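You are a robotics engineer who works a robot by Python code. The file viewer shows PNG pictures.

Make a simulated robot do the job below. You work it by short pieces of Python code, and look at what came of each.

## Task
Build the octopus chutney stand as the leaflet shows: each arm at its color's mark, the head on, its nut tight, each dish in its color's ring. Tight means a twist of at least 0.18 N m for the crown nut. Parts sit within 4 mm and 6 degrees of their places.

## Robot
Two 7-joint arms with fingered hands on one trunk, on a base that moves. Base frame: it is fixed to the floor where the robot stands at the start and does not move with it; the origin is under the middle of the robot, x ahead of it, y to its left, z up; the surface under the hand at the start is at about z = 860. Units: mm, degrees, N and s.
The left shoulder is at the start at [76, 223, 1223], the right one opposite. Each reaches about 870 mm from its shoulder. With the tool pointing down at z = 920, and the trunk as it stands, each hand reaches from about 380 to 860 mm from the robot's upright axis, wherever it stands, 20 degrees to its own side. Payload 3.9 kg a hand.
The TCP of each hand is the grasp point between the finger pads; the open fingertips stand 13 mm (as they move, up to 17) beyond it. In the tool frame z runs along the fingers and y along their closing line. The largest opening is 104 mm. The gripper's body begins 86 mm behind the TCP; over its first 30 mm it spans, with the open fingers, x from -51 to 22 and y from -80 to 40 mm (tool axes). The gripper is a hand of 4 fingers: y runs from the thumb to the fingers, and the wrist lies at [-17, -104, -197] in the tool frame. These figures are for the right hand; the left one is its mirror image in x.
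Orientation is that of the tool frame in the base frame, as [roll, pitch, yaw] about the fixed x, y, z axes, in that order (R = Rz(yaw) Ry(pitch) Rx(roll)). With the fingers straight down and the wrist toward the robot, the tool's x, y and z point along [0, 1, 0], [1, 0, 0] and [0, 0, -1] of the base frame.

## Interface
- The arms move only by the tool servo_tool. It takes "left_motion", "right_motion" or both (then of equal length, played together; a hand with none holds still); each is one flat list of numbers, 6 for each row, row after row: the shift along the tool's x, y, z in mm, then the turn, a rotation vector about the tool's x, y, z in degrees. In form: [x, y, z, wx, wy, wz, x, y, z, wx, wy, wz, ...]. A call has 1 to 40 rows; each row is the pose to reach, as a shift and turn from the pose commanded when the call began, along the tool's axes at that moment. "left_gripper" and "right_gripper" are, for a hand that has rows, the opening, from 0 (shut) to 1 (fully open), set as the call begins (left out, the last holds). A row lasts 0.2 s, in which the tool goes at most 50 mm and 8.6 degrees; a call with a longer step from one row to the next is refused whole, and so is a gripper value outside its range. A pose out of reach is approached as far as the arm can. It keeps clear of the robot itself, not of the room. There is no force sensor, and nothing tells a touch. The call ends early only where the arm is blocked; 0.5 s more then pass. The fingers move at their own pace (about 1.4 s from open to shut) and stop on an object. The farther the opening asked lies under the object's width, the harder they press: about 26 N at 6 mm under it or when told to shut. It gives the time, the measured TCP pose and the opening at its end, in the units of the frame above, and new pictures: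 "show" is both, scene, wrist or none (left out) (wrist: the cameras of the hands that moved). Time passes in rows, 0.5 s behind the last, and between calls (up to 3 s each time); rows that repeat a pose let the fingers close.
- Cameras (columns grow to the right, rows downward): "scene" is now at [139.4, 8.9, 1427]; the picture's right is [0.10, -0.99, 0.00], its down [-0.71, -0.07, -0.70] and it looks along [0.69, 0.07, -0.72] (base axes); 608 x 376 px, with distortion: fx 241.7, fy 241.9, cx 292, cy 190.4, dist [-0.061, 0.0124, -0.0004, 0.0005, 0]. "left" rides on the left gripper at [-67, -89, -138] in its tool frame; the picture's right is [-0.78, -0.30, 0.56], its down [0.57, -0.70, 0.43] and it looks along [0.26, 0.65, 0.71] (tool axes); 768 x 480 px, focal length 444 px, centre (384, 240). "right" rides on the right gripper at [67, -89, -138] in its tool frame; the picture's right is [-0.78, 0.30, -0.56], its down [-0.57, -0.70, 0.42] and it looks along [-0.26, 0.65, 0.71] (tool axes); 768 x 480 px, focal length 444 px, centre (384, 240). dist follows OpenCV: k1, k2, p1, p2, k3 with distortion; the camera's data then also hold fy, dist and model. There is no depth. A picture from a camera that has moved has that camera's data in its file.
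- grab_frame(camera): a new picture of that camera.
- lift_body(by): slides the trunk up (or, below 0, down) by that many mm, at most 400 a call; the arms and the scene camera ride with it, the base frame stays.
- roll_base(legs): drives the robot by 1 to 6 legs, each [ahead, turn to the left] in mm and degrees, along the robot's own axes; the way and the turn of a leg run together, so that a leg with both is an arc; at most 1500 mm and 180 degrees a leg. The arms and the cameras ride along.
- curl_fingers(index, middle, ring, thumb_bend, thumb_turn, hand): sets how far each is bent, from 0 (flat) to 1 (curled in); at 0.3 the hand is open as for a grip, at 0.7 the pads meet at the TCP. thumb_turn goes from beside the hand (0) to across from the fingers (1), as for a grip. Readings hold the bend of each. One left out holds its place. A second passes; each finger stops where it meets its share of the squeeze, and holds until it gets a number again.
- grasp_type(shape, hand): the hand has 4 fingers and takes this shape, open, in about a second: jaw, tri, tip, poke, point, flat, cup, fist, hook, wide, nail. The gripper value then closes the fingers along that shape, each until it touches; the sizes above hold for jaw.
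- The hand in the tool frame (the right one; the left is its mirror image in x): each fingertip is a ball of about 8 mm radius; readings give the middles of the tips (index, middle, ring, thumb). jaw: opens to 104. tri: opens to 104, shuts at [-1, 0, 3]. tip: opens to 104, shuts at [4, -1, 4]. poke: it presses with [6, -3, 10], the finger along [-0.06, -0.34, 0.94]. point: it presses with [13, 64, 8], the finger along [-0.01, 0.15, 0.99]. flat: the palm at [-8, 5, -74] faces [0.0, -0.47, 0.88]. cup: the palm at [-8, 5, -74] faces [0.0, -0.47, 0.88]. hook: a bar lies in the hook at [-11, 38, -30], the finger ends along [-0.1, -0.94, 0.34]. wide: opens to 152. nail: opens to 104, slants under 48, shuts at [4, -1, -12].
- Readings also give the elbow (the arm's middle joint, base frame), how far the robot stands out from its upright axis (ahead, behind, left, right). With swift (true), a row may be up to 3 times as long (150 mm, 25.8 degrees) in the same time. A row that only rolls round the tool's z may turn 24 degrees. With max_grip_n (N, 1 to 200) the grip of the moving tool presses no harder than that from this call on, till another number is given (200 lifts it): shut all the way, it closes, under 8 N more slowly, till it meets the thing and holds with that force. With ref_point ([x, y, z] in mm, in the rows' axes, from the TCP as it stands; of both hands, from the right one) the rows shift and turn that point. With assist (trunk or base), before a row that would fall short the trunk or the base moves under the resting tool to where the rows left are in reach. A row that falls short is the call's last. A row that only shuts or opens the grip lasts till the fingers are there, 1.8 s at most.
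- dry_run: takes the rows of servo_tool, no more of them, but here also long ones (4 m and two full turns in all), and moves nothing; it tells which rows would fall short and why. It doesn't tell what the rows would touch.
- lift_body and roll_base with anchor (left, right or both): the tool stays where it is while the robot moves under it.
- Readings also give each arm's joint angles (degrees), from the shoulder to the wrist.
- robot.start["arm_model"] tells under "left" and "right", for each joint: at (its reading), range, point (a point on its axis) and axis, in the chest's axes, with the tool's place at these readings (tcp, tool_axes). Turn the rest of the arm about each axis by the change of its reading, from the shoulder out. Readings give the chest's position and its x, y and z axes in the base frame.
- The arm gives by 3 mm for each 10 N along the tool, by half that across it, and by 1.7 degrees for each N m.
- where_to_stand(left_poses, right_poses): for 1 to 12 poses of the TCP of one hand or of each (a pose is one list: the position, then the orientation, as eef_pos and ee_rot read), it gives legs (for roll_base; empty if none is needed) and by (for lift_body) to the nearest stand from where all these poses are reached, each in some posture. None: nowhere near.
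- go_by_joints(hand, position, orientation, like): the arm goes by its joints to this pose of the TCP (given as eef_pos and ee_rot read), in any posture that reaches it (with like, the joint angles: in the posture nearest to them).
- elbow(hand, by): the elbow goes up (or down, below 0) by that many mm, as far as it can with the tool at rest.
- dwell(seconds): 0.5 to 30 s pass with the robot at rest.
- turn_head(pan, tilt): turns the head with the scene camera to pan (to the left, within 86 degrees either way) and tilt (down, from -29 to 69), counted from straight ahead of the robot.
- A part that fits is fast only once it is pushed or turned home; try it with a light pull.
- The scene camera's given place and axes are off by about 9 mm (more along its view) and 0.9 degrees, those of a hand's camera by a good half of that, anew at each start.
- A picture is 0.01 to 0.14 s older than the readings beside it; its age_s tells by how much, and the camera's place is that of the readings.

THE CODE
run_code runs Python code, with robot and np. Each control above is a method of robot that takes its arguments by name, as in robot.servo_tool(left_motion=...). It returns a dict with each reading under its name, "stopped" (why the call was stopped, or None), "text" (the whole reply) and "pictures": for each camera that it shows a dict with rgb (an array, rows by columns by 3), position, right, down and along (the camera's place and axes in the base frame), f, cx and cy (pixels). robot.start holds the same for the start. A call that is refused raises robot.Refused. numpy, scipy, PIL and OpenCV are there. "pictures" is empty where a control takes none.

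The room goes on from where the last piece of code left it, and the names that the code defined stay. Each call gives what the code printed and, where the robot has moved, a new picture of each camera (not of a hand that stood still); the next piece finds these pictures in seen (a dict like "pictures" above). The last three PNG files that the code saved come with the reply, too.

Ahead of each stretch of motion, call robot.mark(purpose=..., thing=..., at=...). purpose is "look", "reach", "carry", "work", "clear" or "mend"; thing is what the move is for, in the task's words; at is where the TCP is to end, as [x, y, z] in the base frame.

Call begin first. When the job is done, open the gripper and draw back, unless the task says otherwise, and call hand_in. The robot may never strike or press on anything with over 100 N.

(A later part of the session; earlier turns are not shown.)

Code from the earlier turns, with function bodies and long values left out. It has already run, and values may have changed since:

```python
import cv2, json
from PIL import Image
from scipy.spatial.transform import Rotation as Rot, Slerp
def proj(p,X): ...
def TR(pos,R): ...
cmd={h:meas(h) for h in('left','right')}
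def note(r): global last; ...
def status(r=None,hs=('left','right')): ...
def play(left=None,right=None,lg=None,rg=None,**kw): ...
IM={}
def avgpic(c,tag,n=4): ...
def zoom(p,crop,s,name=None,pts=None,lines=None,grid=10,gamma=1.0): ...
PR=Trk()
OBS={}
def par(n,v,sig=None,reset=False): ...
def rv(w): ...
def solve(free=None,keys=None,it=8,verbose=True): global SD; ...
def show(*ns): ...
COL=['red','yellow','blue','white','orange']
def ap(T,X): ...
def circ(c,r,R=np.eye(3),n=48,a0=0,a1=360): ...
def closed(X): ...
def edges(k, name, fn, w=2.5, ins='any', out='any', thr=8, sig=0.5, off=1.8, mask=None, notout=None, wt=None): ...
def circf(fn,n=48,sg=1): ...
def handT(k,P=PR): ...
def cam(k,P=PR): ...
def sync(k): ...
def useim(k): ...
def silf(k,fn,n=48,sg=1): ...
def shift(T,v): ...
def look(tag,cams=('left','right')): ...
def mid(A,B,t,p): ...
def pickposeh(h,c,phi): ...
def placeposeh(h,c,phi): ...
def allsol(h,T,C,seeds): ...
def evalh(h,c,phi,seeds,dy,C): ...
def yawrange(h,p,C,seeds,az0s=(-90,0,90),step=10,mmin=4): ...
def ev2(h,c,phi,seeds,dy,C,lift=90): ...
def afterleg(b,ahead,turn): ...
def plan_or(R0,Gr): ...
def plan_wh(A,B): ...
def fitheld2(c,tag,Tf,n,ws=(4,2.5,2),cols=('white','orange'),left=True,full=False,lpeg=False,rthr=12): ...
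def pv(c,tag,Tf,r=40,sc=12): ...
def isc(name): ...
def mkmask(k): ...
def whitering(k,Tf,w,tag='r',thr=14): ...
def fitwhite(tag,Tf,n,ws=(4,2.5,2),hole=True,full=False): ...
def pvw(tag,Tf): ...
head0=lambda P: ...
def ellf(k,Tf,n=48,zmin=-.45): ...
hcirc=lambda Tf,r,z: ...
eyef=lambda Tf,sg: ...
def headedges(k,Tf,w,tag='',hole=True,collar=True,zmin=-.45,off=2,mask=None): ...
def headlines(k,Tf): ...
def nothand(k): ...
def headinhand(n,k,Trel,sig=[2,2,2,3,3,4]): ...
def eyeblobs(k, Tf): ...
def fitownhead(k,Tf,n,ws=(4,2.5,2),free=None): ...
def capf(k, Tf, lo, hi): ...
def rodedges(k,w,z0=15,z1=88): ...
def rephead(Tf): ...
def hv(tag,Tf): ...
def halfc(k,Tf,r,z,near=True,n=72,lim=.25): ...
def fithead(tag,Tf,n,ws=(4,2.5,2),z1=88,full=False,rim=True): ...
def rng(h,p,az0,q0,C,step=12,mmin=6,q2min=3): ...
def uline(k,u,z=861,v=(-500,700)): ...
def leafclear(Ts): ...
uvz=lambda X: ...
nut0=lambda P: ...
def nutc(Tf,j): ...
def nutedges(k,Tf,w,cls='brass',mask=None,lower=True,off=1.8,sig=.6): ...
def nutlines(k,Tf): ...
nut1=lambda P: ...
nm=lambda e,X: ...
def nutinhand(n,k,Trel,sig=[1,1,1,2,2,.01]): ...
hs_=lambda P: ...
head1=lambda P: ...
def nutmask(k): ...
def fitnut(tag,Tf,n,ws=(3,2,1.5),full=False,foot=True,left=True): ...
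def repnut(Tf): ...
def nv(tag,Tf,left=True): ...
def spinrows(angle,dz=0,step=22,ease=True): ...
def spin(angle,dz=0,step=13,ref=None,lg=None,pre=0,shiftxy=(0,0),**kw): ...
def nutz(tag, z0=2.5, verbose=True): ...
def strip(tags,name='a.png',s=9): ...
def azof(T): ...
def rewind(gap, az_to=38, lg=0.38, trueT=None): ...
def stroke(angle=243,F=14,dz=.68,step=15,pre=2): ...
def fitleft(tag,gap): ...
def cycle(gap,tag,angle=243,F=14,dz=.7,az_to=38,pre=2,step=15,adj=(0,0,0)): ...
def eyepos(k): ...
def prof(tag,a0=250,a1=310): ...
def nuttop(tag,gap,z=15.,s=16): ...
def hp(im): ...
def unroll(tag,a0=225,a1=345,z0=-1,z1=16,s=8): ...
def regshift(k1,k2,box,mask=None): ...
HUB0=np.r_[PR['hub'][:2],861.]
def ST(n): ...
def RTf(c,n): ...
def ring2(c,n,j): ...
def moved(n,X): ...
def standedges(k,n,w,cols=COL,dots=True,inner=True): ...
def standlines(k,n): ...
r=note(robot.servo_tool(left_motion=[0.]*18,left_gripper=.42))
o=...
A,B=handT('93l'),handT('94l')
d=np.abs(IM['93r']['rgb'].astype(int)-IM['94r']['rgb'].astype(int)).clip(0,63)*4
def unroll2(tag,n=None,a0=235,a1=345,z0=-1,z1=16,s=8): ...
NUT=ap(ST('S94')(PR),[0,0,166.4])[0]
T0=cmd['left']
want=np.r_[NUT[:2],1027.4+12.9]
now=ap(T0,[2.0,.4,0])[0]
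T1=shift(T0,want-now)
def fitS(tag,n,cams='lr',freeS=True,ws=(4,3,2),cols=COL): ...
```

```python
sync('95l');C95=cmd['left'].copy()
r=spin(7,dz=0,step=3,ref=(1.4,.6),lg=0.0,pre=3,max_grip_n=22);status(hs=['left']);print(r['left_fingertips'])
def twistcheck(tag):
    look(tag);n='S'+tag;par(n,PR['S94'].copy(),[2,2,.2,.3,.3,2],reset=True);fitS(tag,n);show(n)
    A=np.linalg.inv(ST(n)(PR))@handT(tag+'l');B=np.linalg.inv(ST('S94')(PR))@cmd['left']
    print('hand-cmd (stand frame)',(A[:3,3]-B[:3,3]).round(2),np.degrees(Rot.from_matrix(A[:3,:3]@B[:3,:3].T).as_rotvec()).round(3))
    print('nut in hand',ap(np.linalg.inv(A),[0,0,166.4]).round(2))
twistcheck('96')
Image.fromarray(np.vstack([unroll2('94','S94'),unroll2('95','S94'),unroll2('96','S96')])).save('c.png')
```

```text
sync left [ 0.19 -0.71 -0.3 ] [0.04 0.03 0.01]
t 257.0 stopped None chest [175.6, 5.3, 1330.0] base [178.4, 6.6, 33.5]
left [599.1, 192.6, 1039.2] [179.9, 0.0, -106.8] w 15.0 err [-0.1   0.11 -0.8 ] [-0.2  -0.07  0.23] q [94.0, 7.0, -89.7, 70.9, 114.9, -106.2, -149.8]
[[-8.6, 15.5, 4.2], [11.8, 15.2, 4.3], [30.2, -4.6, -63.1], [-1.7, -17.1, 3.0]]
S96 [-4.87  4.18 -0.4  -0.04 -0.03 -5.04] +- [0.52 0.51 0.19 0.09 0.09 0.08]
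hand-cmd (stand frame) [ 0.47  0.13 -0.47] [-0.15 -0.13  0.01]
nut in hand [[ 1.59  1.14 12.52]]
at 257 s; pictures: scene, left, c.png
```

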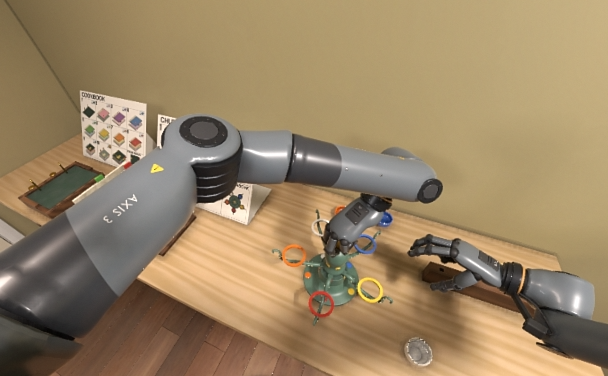

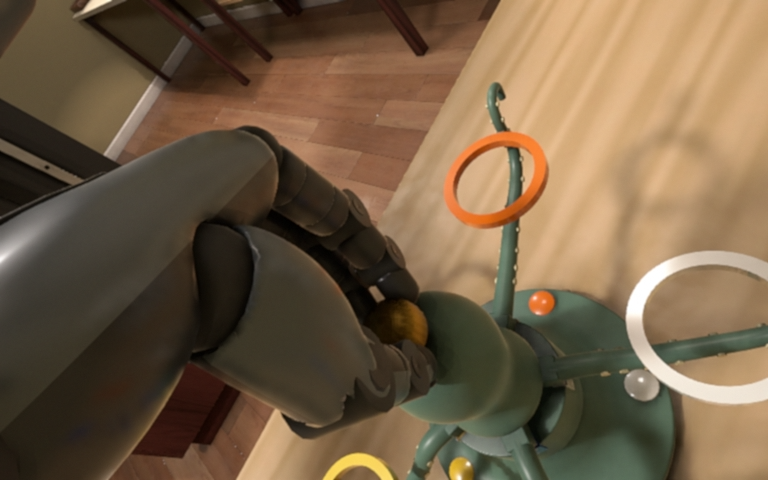

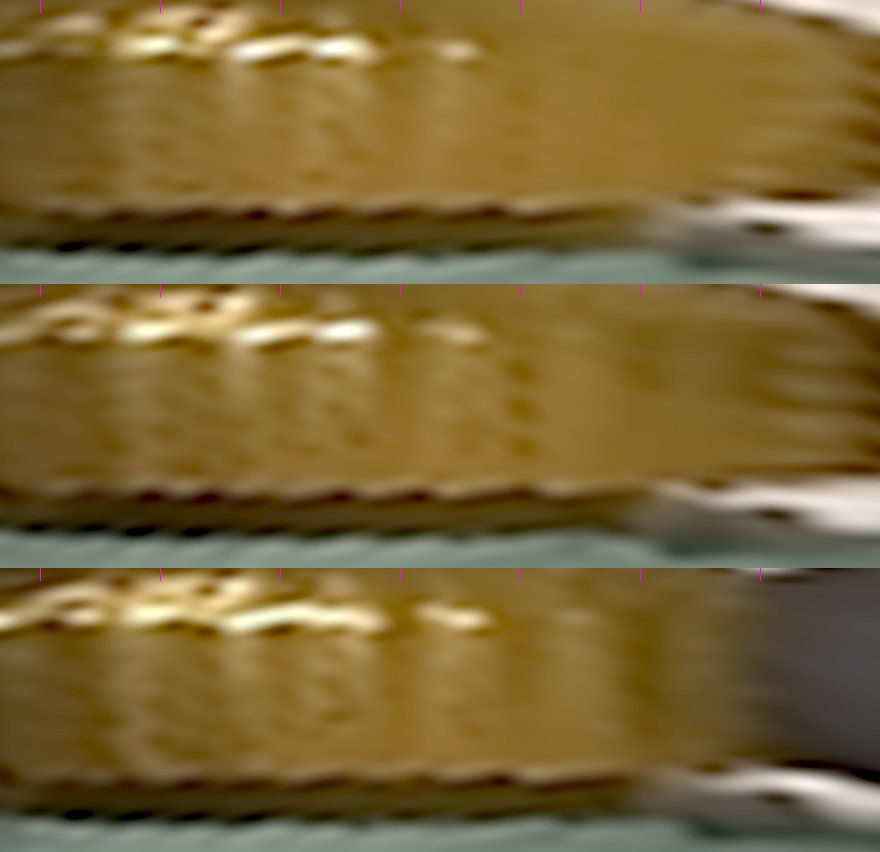

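```python
r=spin(11,dz=0,step=4,ref=(1.4,.6));status(hs=['left']);print(r['left_fingertips'])
twistcheck('97')
Image.fromarray(np.vstack([unroll2('95','S94'),unroll2('96','S96'),unroll2('97','S97')])).save('c.png')
ims=[]
for t in['90','92','96','97']:
    im=IM[t+'l']['rgb'][250:420,320:470];im=cv2.resize(im,None,fx=3,fy=3,interpolation=cv2.INTER_CUBIC);ims.append((255*(im/255.)**.6).astype(np.uint8))
Image.fromarray(np.hstack(ims)).save('b.png')
```

```text
t 258.2 stopped None chest [175.9, 4.8, 1330.0] base [178.4, 6.6, 33.5]
left [598.9, 190.5, 1038.7] [179.6, -0.2, -117.6] w 14.6 err [-0.5  -1.78 -1.3 ] [-0.22  0.28  0.43] q [94.5, 6.5, -90.5, 73.7, 110.7, -107.4, -157.2]
[[-8.6, 15.5, 4.2], [11.0, 13.9, 3.8], [31.0, -4.6, -64.0], [-3.1, -16.1, 2.8]]
S97 [-4.84  4.   -0.45 -0.16 -0.01 -5.05] +- [0.52 0.51 0.19 0.09 0.09 0.08]
hand-cmd (stand frame) [ 0.36 -1.18 -0.84] [0.01 0.17 0.34]
nut in hand [[ 0.43  1.43 12.16]]
at 258 s; pictures: scene, left, c.png, b.png
```

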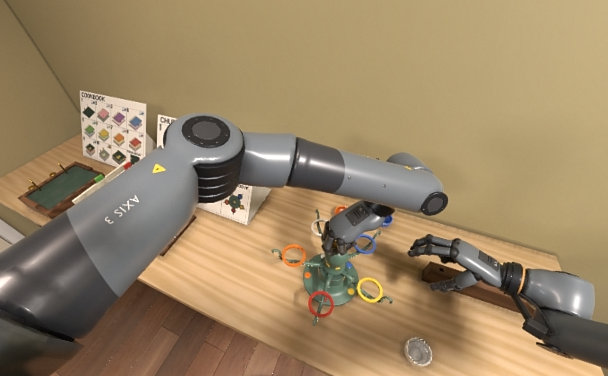

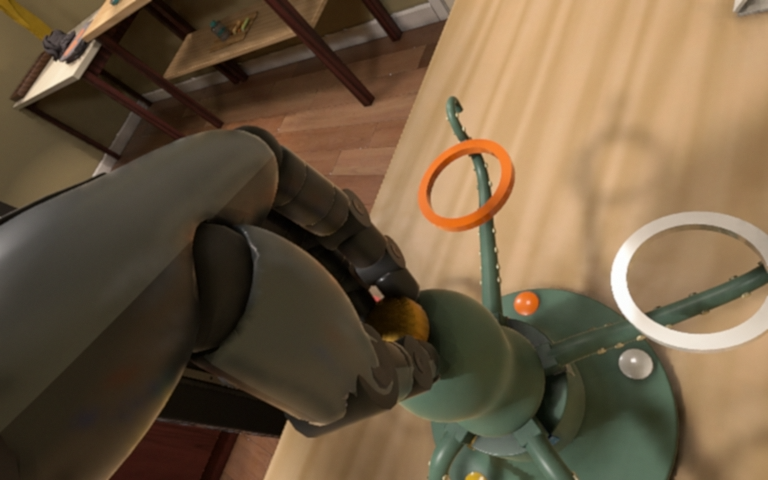

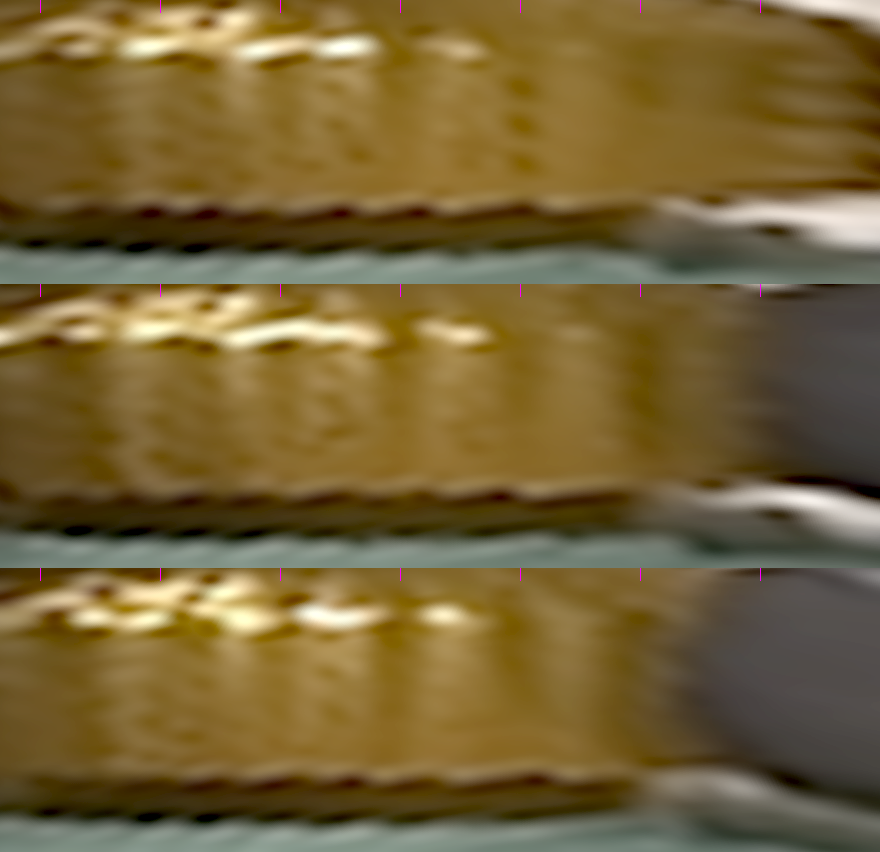

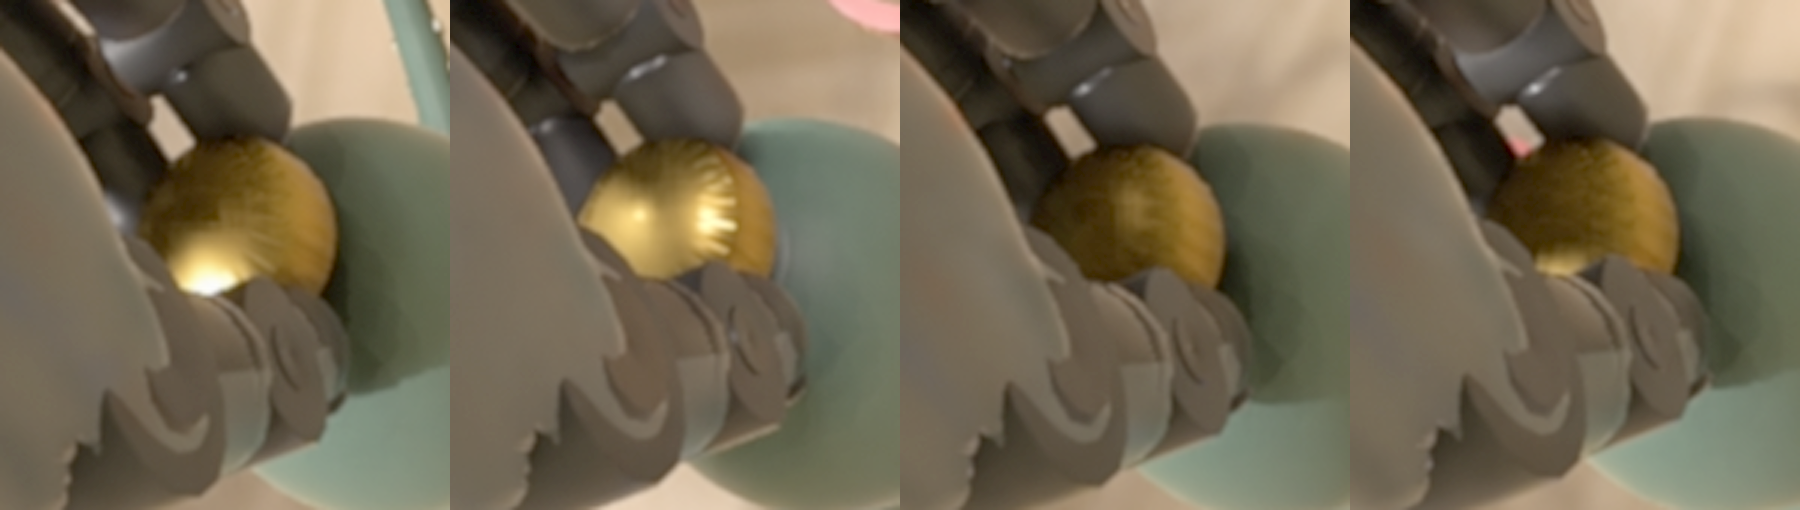

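```python
r=spin(9,dz=0,step=4,ref=(1.4,.6));status(hs=['left']);print(r['left_fingertips'])
twistcheck('98')
Image.fromarray(np.vstack([unroll2('95','S94'),unroll2('96','S96'),unroll2('97','S97'),unroll2('98','S98')])).save('c.png')
```

```text
t 259.2 stopped None chest [177.2, 5.9, 1329.9] base [178.4, 6.6, 33.5]
left [598.1, 190.2, 1038.3] [179.6, -0.1, -126.3] w 13.9 err [-1.44 -1.88 -1.7 ] [-0.07  0.21  0.73] q [95.0, 6.7, -91.3, 77.0, 107.2, -107.5, -162.8]
[[-8.6, 15.5, 4.2], [10.5, 12.8, 3.9], [31.0, -4.6, -64.0], [-1.4, -16.8, 2.6]]
S98 [-4.71  4.54 -0.41 -0.13 -0.03 -5.16] +- [0.51 0.51 0.18 0.09 0.09 0.08]
hand-cmd (stand frame) [-0.67 -2.11 -1.03] [0.01 0.22 0.8 ]
nut in hand [[-0.77  1.17 11.97]]
at 259 s; pictures: scene, left, c.png
```

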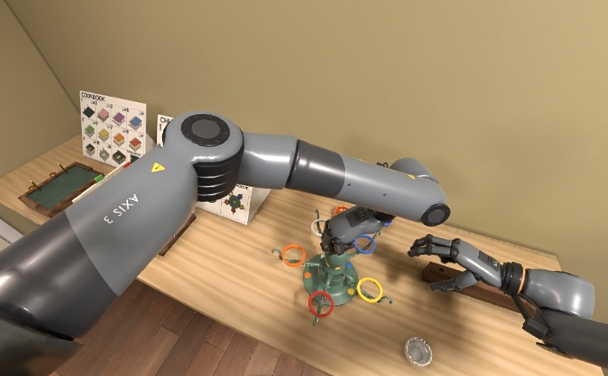

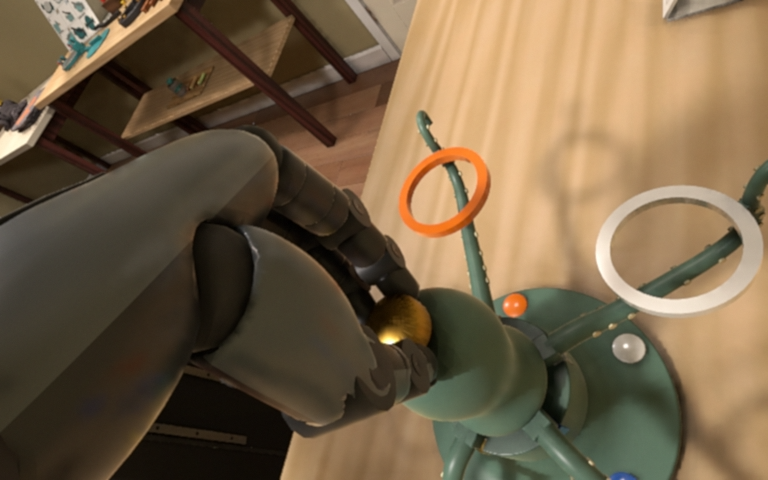

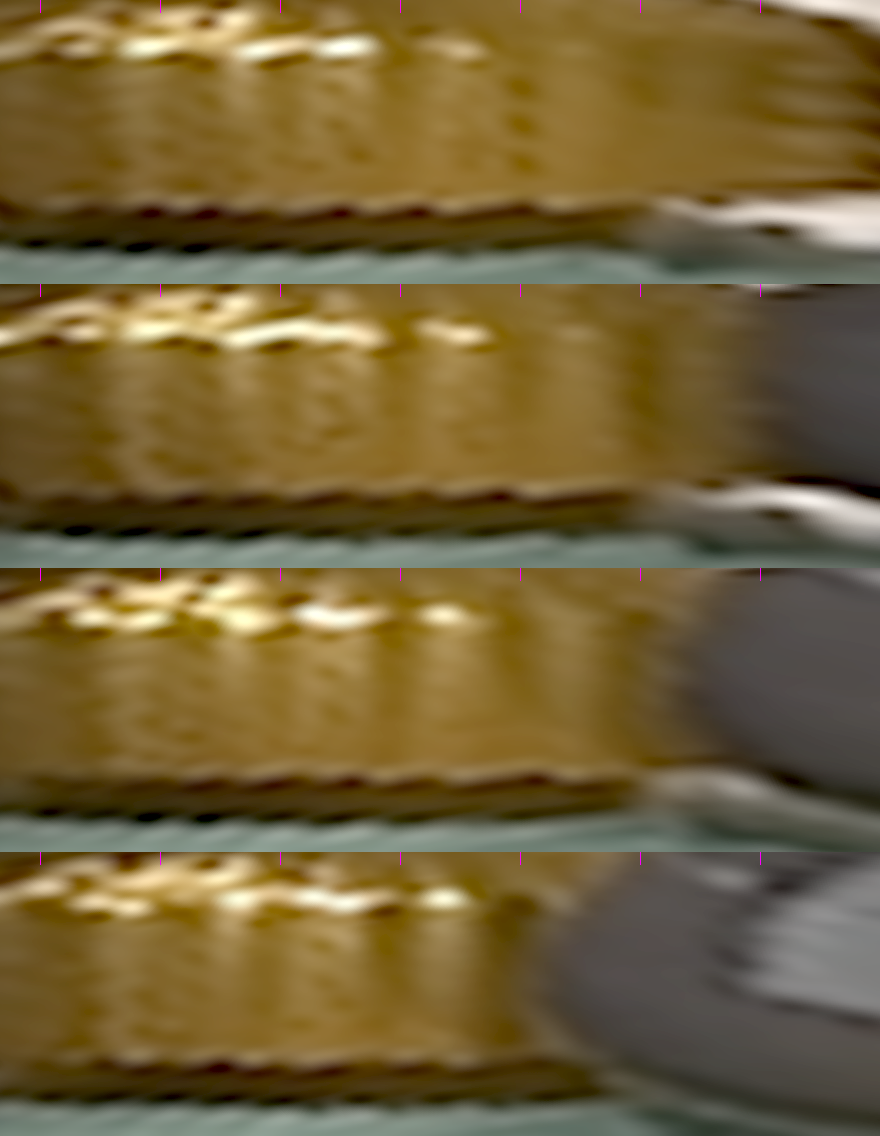

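```python
robot.mark(purpose='clear',thing='crown nut',at=[float(x) for x in cmd['left'][:3,3]])
r=note(robot.servo_tool(left_motion=[0.]*18,left_gripper=.76));status()
twistcheck('99');print(eyepos.__name__)
avgpic('scene','99')
Image.fromarray(np.vstack([unroll2('95','S94'),unroll2('98','S98'),unroll2('99','S99')])).save('c.png')
Image.fromarray(IM['99r']['rgb']).save('b.png')
```

```text
t 261.2 stopped None chest [176.5, 5.2, 1330.6] base [178.4, 6.6, 33.5]
left [597.6, 191.6, 1041.2] [179.7, 0.0, -126.9] w 79.7 err [-1.94 -0.48  1.2 ] [-0.05  0.07  0.13] q [95.3, 6.9, -91.3, 77.3, 106.9, -107.6, -163.3]
right [674.8, 8.0, 1026.3] [143.4, -15.9, 177.8] w 78.5 err [-0.6 -0.1  0.3] [-0.  -0.1 -0. ] q [21.1, 103.0, -76.0, 117.0, 32.8, 44.9, 39.9]
S99 [-5.07  4.37 -0.4  -0.1  -0.08 -5.09] +- [0.52 0.51 0.19 0.09 0.09 0.08]
hand-cmd (stand frame) [ 0.03 -0.05  1.48] [0.01 0.12 0.04]
nut in hand [[ 1.38  0.68 14.47]]
eyepos
at 261 s; pictures: scene, left, c.png, b.png
```

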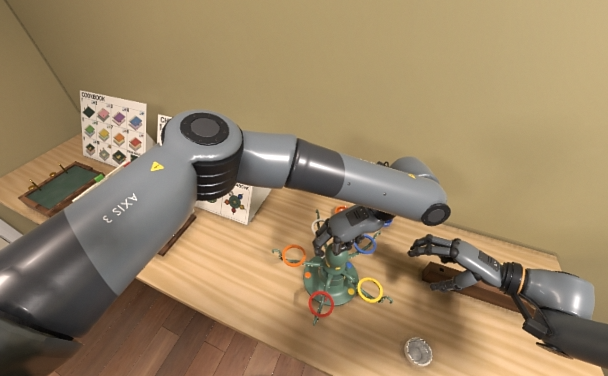

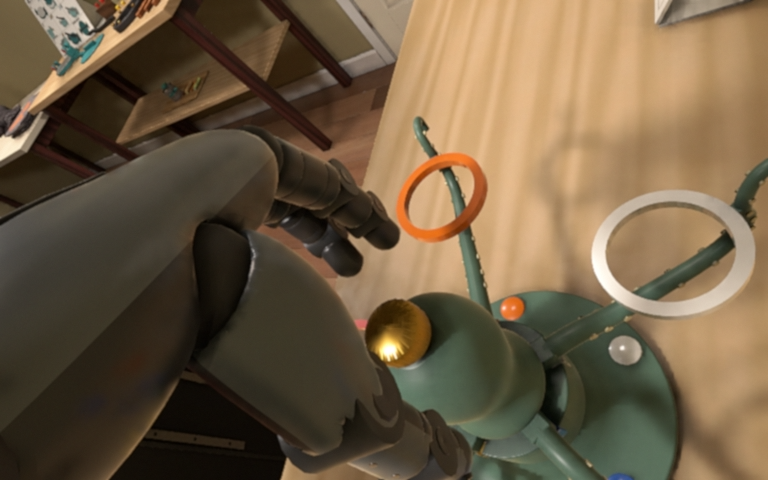

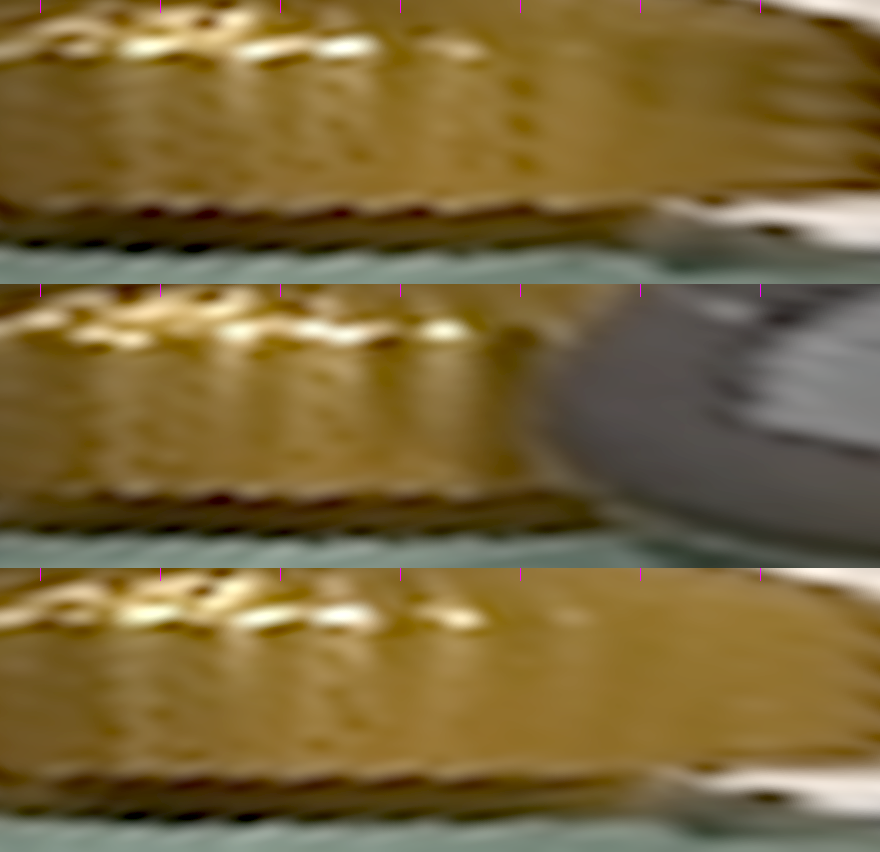

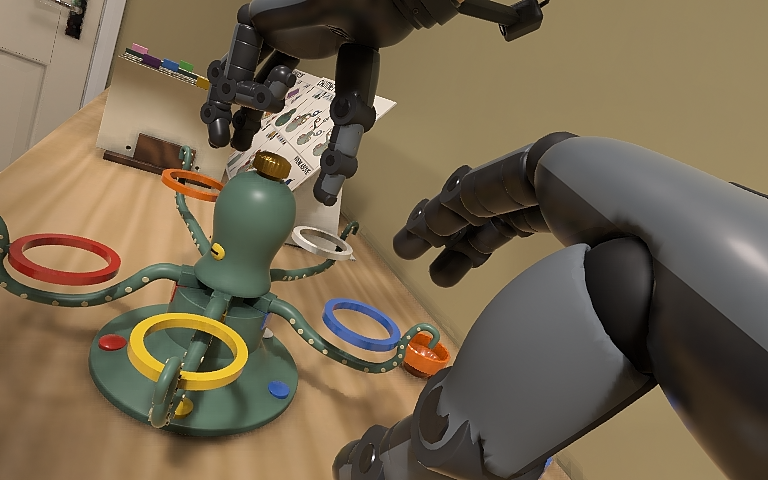

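```python
par('d_red',[647,-373,887]) 
hf=lambda P:ST('S99')(P)@TR(-HUB0,np.eye(3))@head1(P)
q=proj(cam('99r'),eyef(hf,1)(PR));q0=proj(cam('87r'),eyef(head1,1)(PR))
a=zoom(IM['99r'],(190,225,260,285),8,pts=q,grid=0);b=zoom(IM['87r'],(195,228,265,288),8,pts=q0,grid=0);Image.fromarray(np.hstack([a,b])).save('b.png')
tiles=[]
for c in COL:
    X=PR['d_'+c][:3];L=[]
    for k in IM:
        try:
            cc=cam(k);d=X-cc['position'];z=d@cc['along']
            if z<30:continue
            q=proj(cc,X[None])[0];H,W=IM[k]['rgb'].shape[:2];rr=cc['f']*32/z
            if q[0]<rr or q[0]>W-rr or q[1]<rr or q[1]>H-rr:continue
            px=IM[k]['rgb'][int(q[1]-rr*.5):int(q[1]+rr*.5),int(q[0]-rr*.5):int(q[0]+rr*.5)].reshape(-1,3).astype(float)
            fr=isc(c)(px).mean() if c!='white' else (px.min(1)>95).mean()*(np.ptp(px,axis=1)<45).mean()
            if fr>.5:L.append((round(rr,1),k,round(float(np.degrees(np.arcsin(-d[2]/np.linalg.norm(d)))))))
        except Exception as e:pass
    L.sort(reverse=True);print(c,L[:16])
    row=[]
    for rr,k,el in L[:8]:
        q=proj(cam(k),(X-[0,0,8])[None])[0];s=100/(rr*1.35);M=np.array([[s,0,100-q[0]*s],[0,s,100-q[1]*s]])
        im=cv2.warpAffine(IM[k]['rgb'],M,(200,200),flags=cv2.INTER_CUBIC);cv2.putText(im,k,(2,12),0,.45,(0,255,255));row.append(im)
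    row+=[np.zeros((200,200,3),np.uint8)]*(8-len(row));tiles.append(np.hstack(row))
Image.fromarray(np.vstack(tiles)).save('a.png')
```

```text
red [(np.float64(18.4), '2l', 18), (np.float64(14.7), '9s', 46), (np.float64(14.7), '8s', 46), (np.float64(14.7), '7s', 46), (np.float64(14.7), '6s', 46), (np.float64(14.7), '42s', 46), (np.float64(14.7), '3s', 46), (np.float64(14.7), '29s', 46), (np.float64(14.7), '19s', 46), (np.float64(14.6), '4s', 46), (np.float64(14.6), '15s', 46), (np.float64(14.6), '13s', 46), (np.float64(10.9), '2s', 40), (np.float64(10.9), '1s', 40), (np.float64(10.9), '0s', 41)]
yellow [(np.float64(59.8), '54r', 47), (np.float64(59.3), '20r', 39), (np.float64(56.3), '53r', 52), (np.float64(54.5), '19r', 44), (np.float64(52.8), '55r', 54), (np.float64(52.3), '21r', 47), (np.float64(45.2), '5r', 35), (np.float64(41.9), '4r', 39), (np.float64(40.0), '6r', 42), (np.float64(39.0), '44r', 35), (np.float64(38.7), '10l', 19), (np.float64(37.1), '43r', 40), (np.float64(36.5), '12l', 23), (np.float64(36.5), '11l', 23), (np.float64(36.5), '11bl', 23), (np.float64(36.1), '45r', 41)]
blue [(np.float64(39.3), '87l', 43), (np.float64(39.2), '79l', 43), (np.float64(39.1), '83l', 43), (np.float64(39.1), '81l', 43), (np.float64(39.1), '77l', 43), (np.float64(36.4), '74l', 42), (np.float64(36.4), '73l', 42), (np.float64(36.4), '3r', 61), (np.float64(35.7), '72l', 43), (np.float64(32.3), '46r', 55), (np.float64(29.6), '1r', 44), (np.float64(29.5), '0r', 44), (np.float64(27.4), '0l', 37), (np.float64(26.7), '9r', 36), (np.float64(26.7), '8r', 36), (np.float64(26.6), '7r', 36)]
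white [(np.float64(44.4), '65l', 44), (np.float64(42.5), '1r', 82), (np.float64(42.4), '0r', 82), (np.float64(39.9), '64l', 49), (np.float64(38.5), '63l', 50), (np.float64(37.8), '88l', 43), (np.float64(33.7), '91l', 41), (np.float64(26.3), '2l', 27), (np.float64(15.0), '6s', 64), (np.float64(14.9), '9s', 65), (np.float64(14.9), '8s', 65), (np.float64(14.9), '7s', 65), (np.float64(14.9), '42s', 65), (np.float64(14.9), '3s', 65), (np.float64(14.9), '29s', 64), (np.float64(14.9), '19s', 65)]
orange [(np.float64(43.3), '42r', 37), (np.float64(42.2), '41r', 39), (np.float64(41.7), '35r', 41), (np.float64(41.1), '40r', 40), (np.float64(41.1), '39r', 41), (np.float64(41.1), '37r', 41), (np.float64(41.1), '36r', 41), (np.float64(40.9), '38r', 41), (np.float64(40.9), '34r', 42), (np.float64(40.9), '32r', 43), (np.float64(40.7), '33r', 42), (np.float64(40.7), '33br', 42), (np.float64(39.5), '67l', 38), (np.float64(39.2), '66l', 38), (np.float64(37.5), '46r', 58), (np.float64(37.4), '65l', 41)]
at 261 s; pictures: b.png, a.png
```

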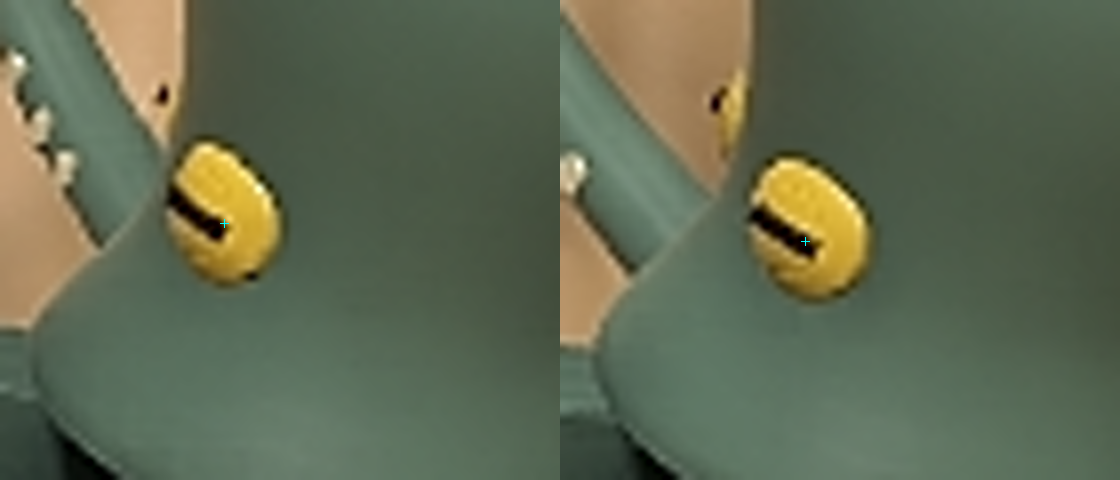

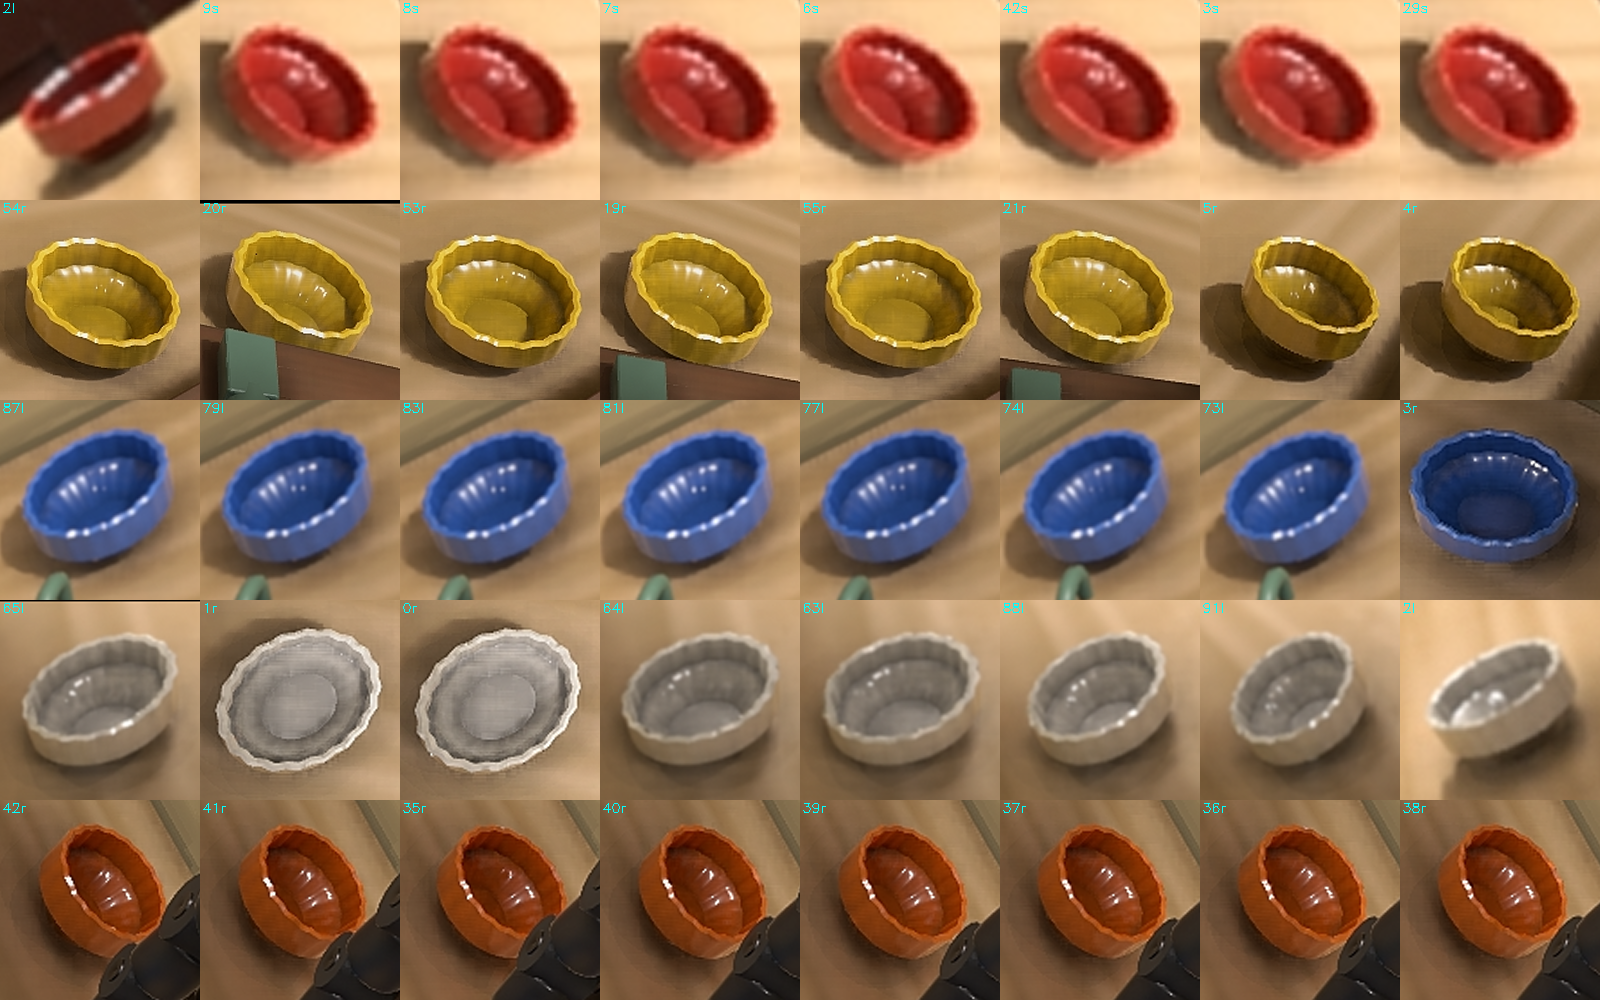

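```python
for k in list(OBS):
    if isinstance(k,tuple) and str(k[1]).startswith(('d_','dish')):print('old',k);OBS.pop(k)
par('dishg',[26.5,27,12.5],[3,3,3],reset=True)   # radius, height of rim over foot, height of band
for c in COL:par('D_'+c,[*PR['d_'+c][:2],861,0,0],[8,8,.4,.05,.05],reset=True)
DT=lambda c:(lambda P:TR(P['D_'+c][:3],rv([*P['D_'+c][3:],0])))
def dishf(Tf):
    def f(P):
        T=Tf(P);g=P['dishg'];return ap(T,[0,0,g[1]])[0],g[0],T[:3,:3],g[2]
    return f
def dishlow(k,Tf,n=48):
    cp=cam(k)['position'];c,r,R,th=dishf(Tf)(PR);a=np.radians(np.arange(n)*360/n);u=np.stack([np.cos(a),np.sin(a),0*a],1)
    d=cp-(c+r*u@R.T);d/=np.linalg.norm(d,axis=1)[:,None];keep=(d*(u@R.T)).sum(1)>0.12
    def f2(P):
        c,r,R,th=dishf(Tf)(P);return c-th*R[:,2],r,R
    g=circf(f2,n);return lambda P:tuple(x[keep] for x in g(P))
def dishedges(k,c,Tf,w,mask=None,tag=''):
    kw=dict(ins=c,notout=c) if c!='white' else dict(thr=14)
    m=mask or nothand(k) if c!='white' and k[-1]!='s' else mask
    sg=.8 if k[-1]!='s' else .5
    return [edges(k,'dishT'+c+tag,silf(k,dishf(Tf),48),w,sig=sg,mask=m,off=1.8 if k[-1]!='s' else 1.2,**kw),edges(k,'dishL'+c+tag,dishlow(k,Tf),w,sig=sg,mask=m,off=1.8 if k[-1]!='s' else 1.2,**kw)]
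def dishlines(k,Tf):
    c,r,R,th=dishf(Tf)(PR);cc=cam(k);return [proj(cc,closed(circ(c,r,R))),proj(cc,closed(circ(c-th*R[:,2],r,R)))]
DV={'yellow':['54r','20r','53r','55r','5r','44r','43r','10l','12l','88l'],'blue':['87l','79l','83l','74l','72l','3r','46r','1r','0l','9r'],'white':['65l','1r','64l','63l','88l','91l','2l','9s','29s'],'orange':['42r','35r','67l','66l','46r','65l','87r','99r'],'red':['2l','9s','42s','3s','29s','0s','2s']}
for w in(5,4,3,2.5,2):
    o={c:[dishedges(k,c,DT(c),w if k[-1]!='s' else min(w,2.5)) for k in DV[c]] for c in COL}
    solve(free=['dishg']+['D_'+c for c in COL],it=3,verbose=w==2)
print(o);show('dishg',*['D_'+c for c in COL])
def tile(k,X,lines,hw=40,px=200,gamma=1):
    cc=cam(k);q=proj(cc,np.array(X)[None])[0];rr=cc['f']*hw/((X-cc['position'])@cc['along']);s=px/2/rr;M=np.array([[s,0,px/2-q[0]*s],[0,s,px/2-q[1]*s]])
    im=cv2.warpAffine(IM[k]['rgb'],M,(px,px),flags=cv2.INTER_CUBIC);im=(255*(im/255.)**gamma).astype(np.uint8)
    for L in lines:cv2.polylines(im,[((L*s+M[:,2])*16).astype(np.int32)],False,(255,0,255),1,cv2.LINE_AA,4)
    cv2.putText(im,k,(2,12),0,.45,(0,255,255));return im
rowsI=[]
for c in COL:
    row=[tile(k,PR['D_'+c][:3]+[0,0,18],dishlines(k,DT(c))) for k in DV[c][:8]];row+=[np.zeros((200,200,3),np.uint8)]*(8-len(row));rowsI.append(np.hstack(row))
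Image.fromarray(np.vstack(rowsI)).save('a.png')
```

```text
old ('1s', 'd_blue')
old ('0l', 'd_blue')
old ('1r', 'd_blue')
old ('1s', 'd_orange')
old ('0l', 'd_orange')
old ('1s', 'd_yellow')
old ('1r', 'd_yellow')
old ('1s', 'd_white')
old ('1r', 'd_white')
old ('3r', 'd_yellow')
old ('7r', 'd_blue')
old ('7r', 'd_orange')
old ('13r', 'd_orange')
Traceback (most recent call last):
  File "code197", line 25, in <module>
    o={c:[dishedges(k,c,DT(c),w if k[-1]!='s' else min(w,2.5)) for k in DV[c]] for c in COL}
          ~~~~~~~~~^^^^^^^^^^^^^^^^^^^^^^^^^^^^^^^^^^^^^^^^^^^
  File "code197", line 20, in dishedges
    return [edges(k,'dishT'+c+tag,silf(k,dishf(Tf),48),w,sig=sg,mask=m,off=1.8 if k[-1]!='s' else 1.2,**kw),edges(k,'dishL'+c+tag,dishlow(k,Tf),w,sig=sg,mask=m,off=1.8 if k[-1]!='s' else 1.2,**kw)]
                                                                                                            ~~~~~^^^^^^^^^^^^^^^^^^^^^^^^^^^^^^^^^^^^^^^^^^^^^^^^^^^^^^^^^^^^^^^^^^^^^^^^^^^^^^^^^^^
  File "code19", line 34, in edges
    ok=(j>2)&(j<g.shape[1]-3)&(gm>thr)&isc(ins)(samp(k,e-off*n))&isc(out)(samp(k,e+off*n))&(e[:,0]>2)&(e[:,0]<W-3)&(e[:,1]>2)&(e[:,1]<H-3)
                                       ~~~~~~~~^^^^^^^^^^^^^^^^^
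  File "code19", line 22, in f
    hsv=cv2.cvtColor(np.clip(c,0,255).astype(np.uint8).reshape(-1,1,3),cv2.COLOR_RGB2HSV).reshape(-1,3).astype(float);H,S_,V=hsv.T;H=H*2
        ~~~~~~~~~~~~^^^^^^^^^^^^^^^^^^^^^^^^^^^^^^^^^^^^^^^^^^^^^^^^^^^^^^^^^^^^^^^^^^^^^
cv2.error: OpenCV(4.12.0) /io/opencv/modules/imgproc/src/color.cpp:199: error: (-215:Assertion failed) !_src.empty() in function 'cvtColor'
at 261 s; pictures: none, as the robot has not moved
```

```python
def dishedges(k,c,Tf,w,mask=None,tag=''):
    kw=dict(ins=c,notout=c) if c!='white' else dict(thr=14)
    m=mask or (nothand(k) if c!='white' and k[-1]!='s' else None)
    sg=.8 if k[-1]!='s' else .5;o=[]
    for nm,f in(('dishT',silf(k,dishf(Tf),48)),('dishL',dishlow(k,Tf))):
        o.append(edges(k,nm+c+tag,f,w,sig=sg,mask=m,off=1.8 if k[-1]!='s' else 1.2,**kw) if len(f(PR)[0])>1 else 0)
    return o
for w in(5,4,3,2.5,2):
    o={c:[dishedges(k,c,DT(c),w if k[-1]!='s' else min(w,2.5)) for k in DV[c]] for c in COL}
    solve(free=['dishg']+['D_'+c for c in COL],it=3,verbose=w==2)
print(o);show('dishg',*['D_'+c for c in COL])
def tile(k,X,lines,hw=40,px=200,gamma=1):
    cc=cam(k);q=proj(cc,np.array(X)[None])[0];rr=cc['f']*hw/((X-cc['position'])@cc['along']);s=px/2/rr;M=np.array([[s,0,px/2-q[0]*s],[0,s,px/2-q[1]*s]])
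    im=cv2.warpAffine(IM[k]['rgb'],M,(px,px),flags=cv2.INTER_CUBIC);im=(255*(im/255.)**gamma).astype(np.uint8)
    for L in lines:cv2.polylines(im,[((L*s+M[:,2])*16).astype(np.int32)],False,(255,0,255),1,cv2.LINE_AA,4)
    cv2.putText(im,k,(2,12),0,.45,(0,255,255));return im
rowsI=[]
for c in COL:
    row=[tile(k,PR['D_'+c][:3]+[0,0,18],dishlines(k,DT(c))) for k in DV[c][:8]];row+=[np.zeros((200,200,3),np.uint8)]*(8-len(row));rowsI.append(np.hstack(row))
Image.fromarray(np.vstack(rowsI)).save('a.png')
```

```text
worst [(('9s', 'dishLwhite'), 3.4), (('29s', 'dishLwhite'), 3.3), (('29s', 'dishTwhite'), 2.0), (('79l', 'dishTblue'), 1.9), (('83l', 'dishTblue'), 1.9), (('20r', 'dishLyellow'), 1.8), (('74l', 'dishTblue'), 1.8), (('3r', 'dishTblue'), 1.8)]
{'red': [[9, 0], [27, 0], [27, 0], [27, 0], [27, 0], [27, 0], [27, 0]], 'yellow': [[7, 9], [11, 2], [11, 7], [11, 8], [11, 8], [14, 11], [18, 11], [17, 0], [15, 0], [0, 0]], 'blue': [[9, 11], [11, 12], [13, 10], [12, 12], [14, 11], [10, 3], [10, 10], [21, 16], [28, 11], [25, 17]], 'white': [[26, 18], [42, 0], [27, 18], [28, 17], [27, 18], [27, 17], [26, 18], [30, 16], [30, 17]], 'orange': [[8, 4], [5, 4], [2, 5], [4, 5], [3, 8], [0, 0], [5, 2], [4, 0]]}
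dishg [27.43 29.58 15.46] +- [0.05 0.22 0.15]
D_red [ 647.42 -367.94  861.13   -0.01    0.01] +- [0.31 0.34 0.35 0.05 0.05]
D_yellow [ 906.96 -199.54  861.28   -0.01    0.01] +- [0.13 0.11 0.23 0.05 0.05]
D_blue [876.89 161.09 860.98   0.01  -0.  ] +- [0.17 0.11 0.24 0.05 0.05]
D_white [563.55 -71.58 860.2    0.01   0.01] +- [0.07 0.1  0.23 0.05 0.05]
D_orange [810.98 281.73 861.45   0.    -0.  ] +- [0.26 0.22 0.29 0.05 0.05]
at 261 s; pictures: a.png
```

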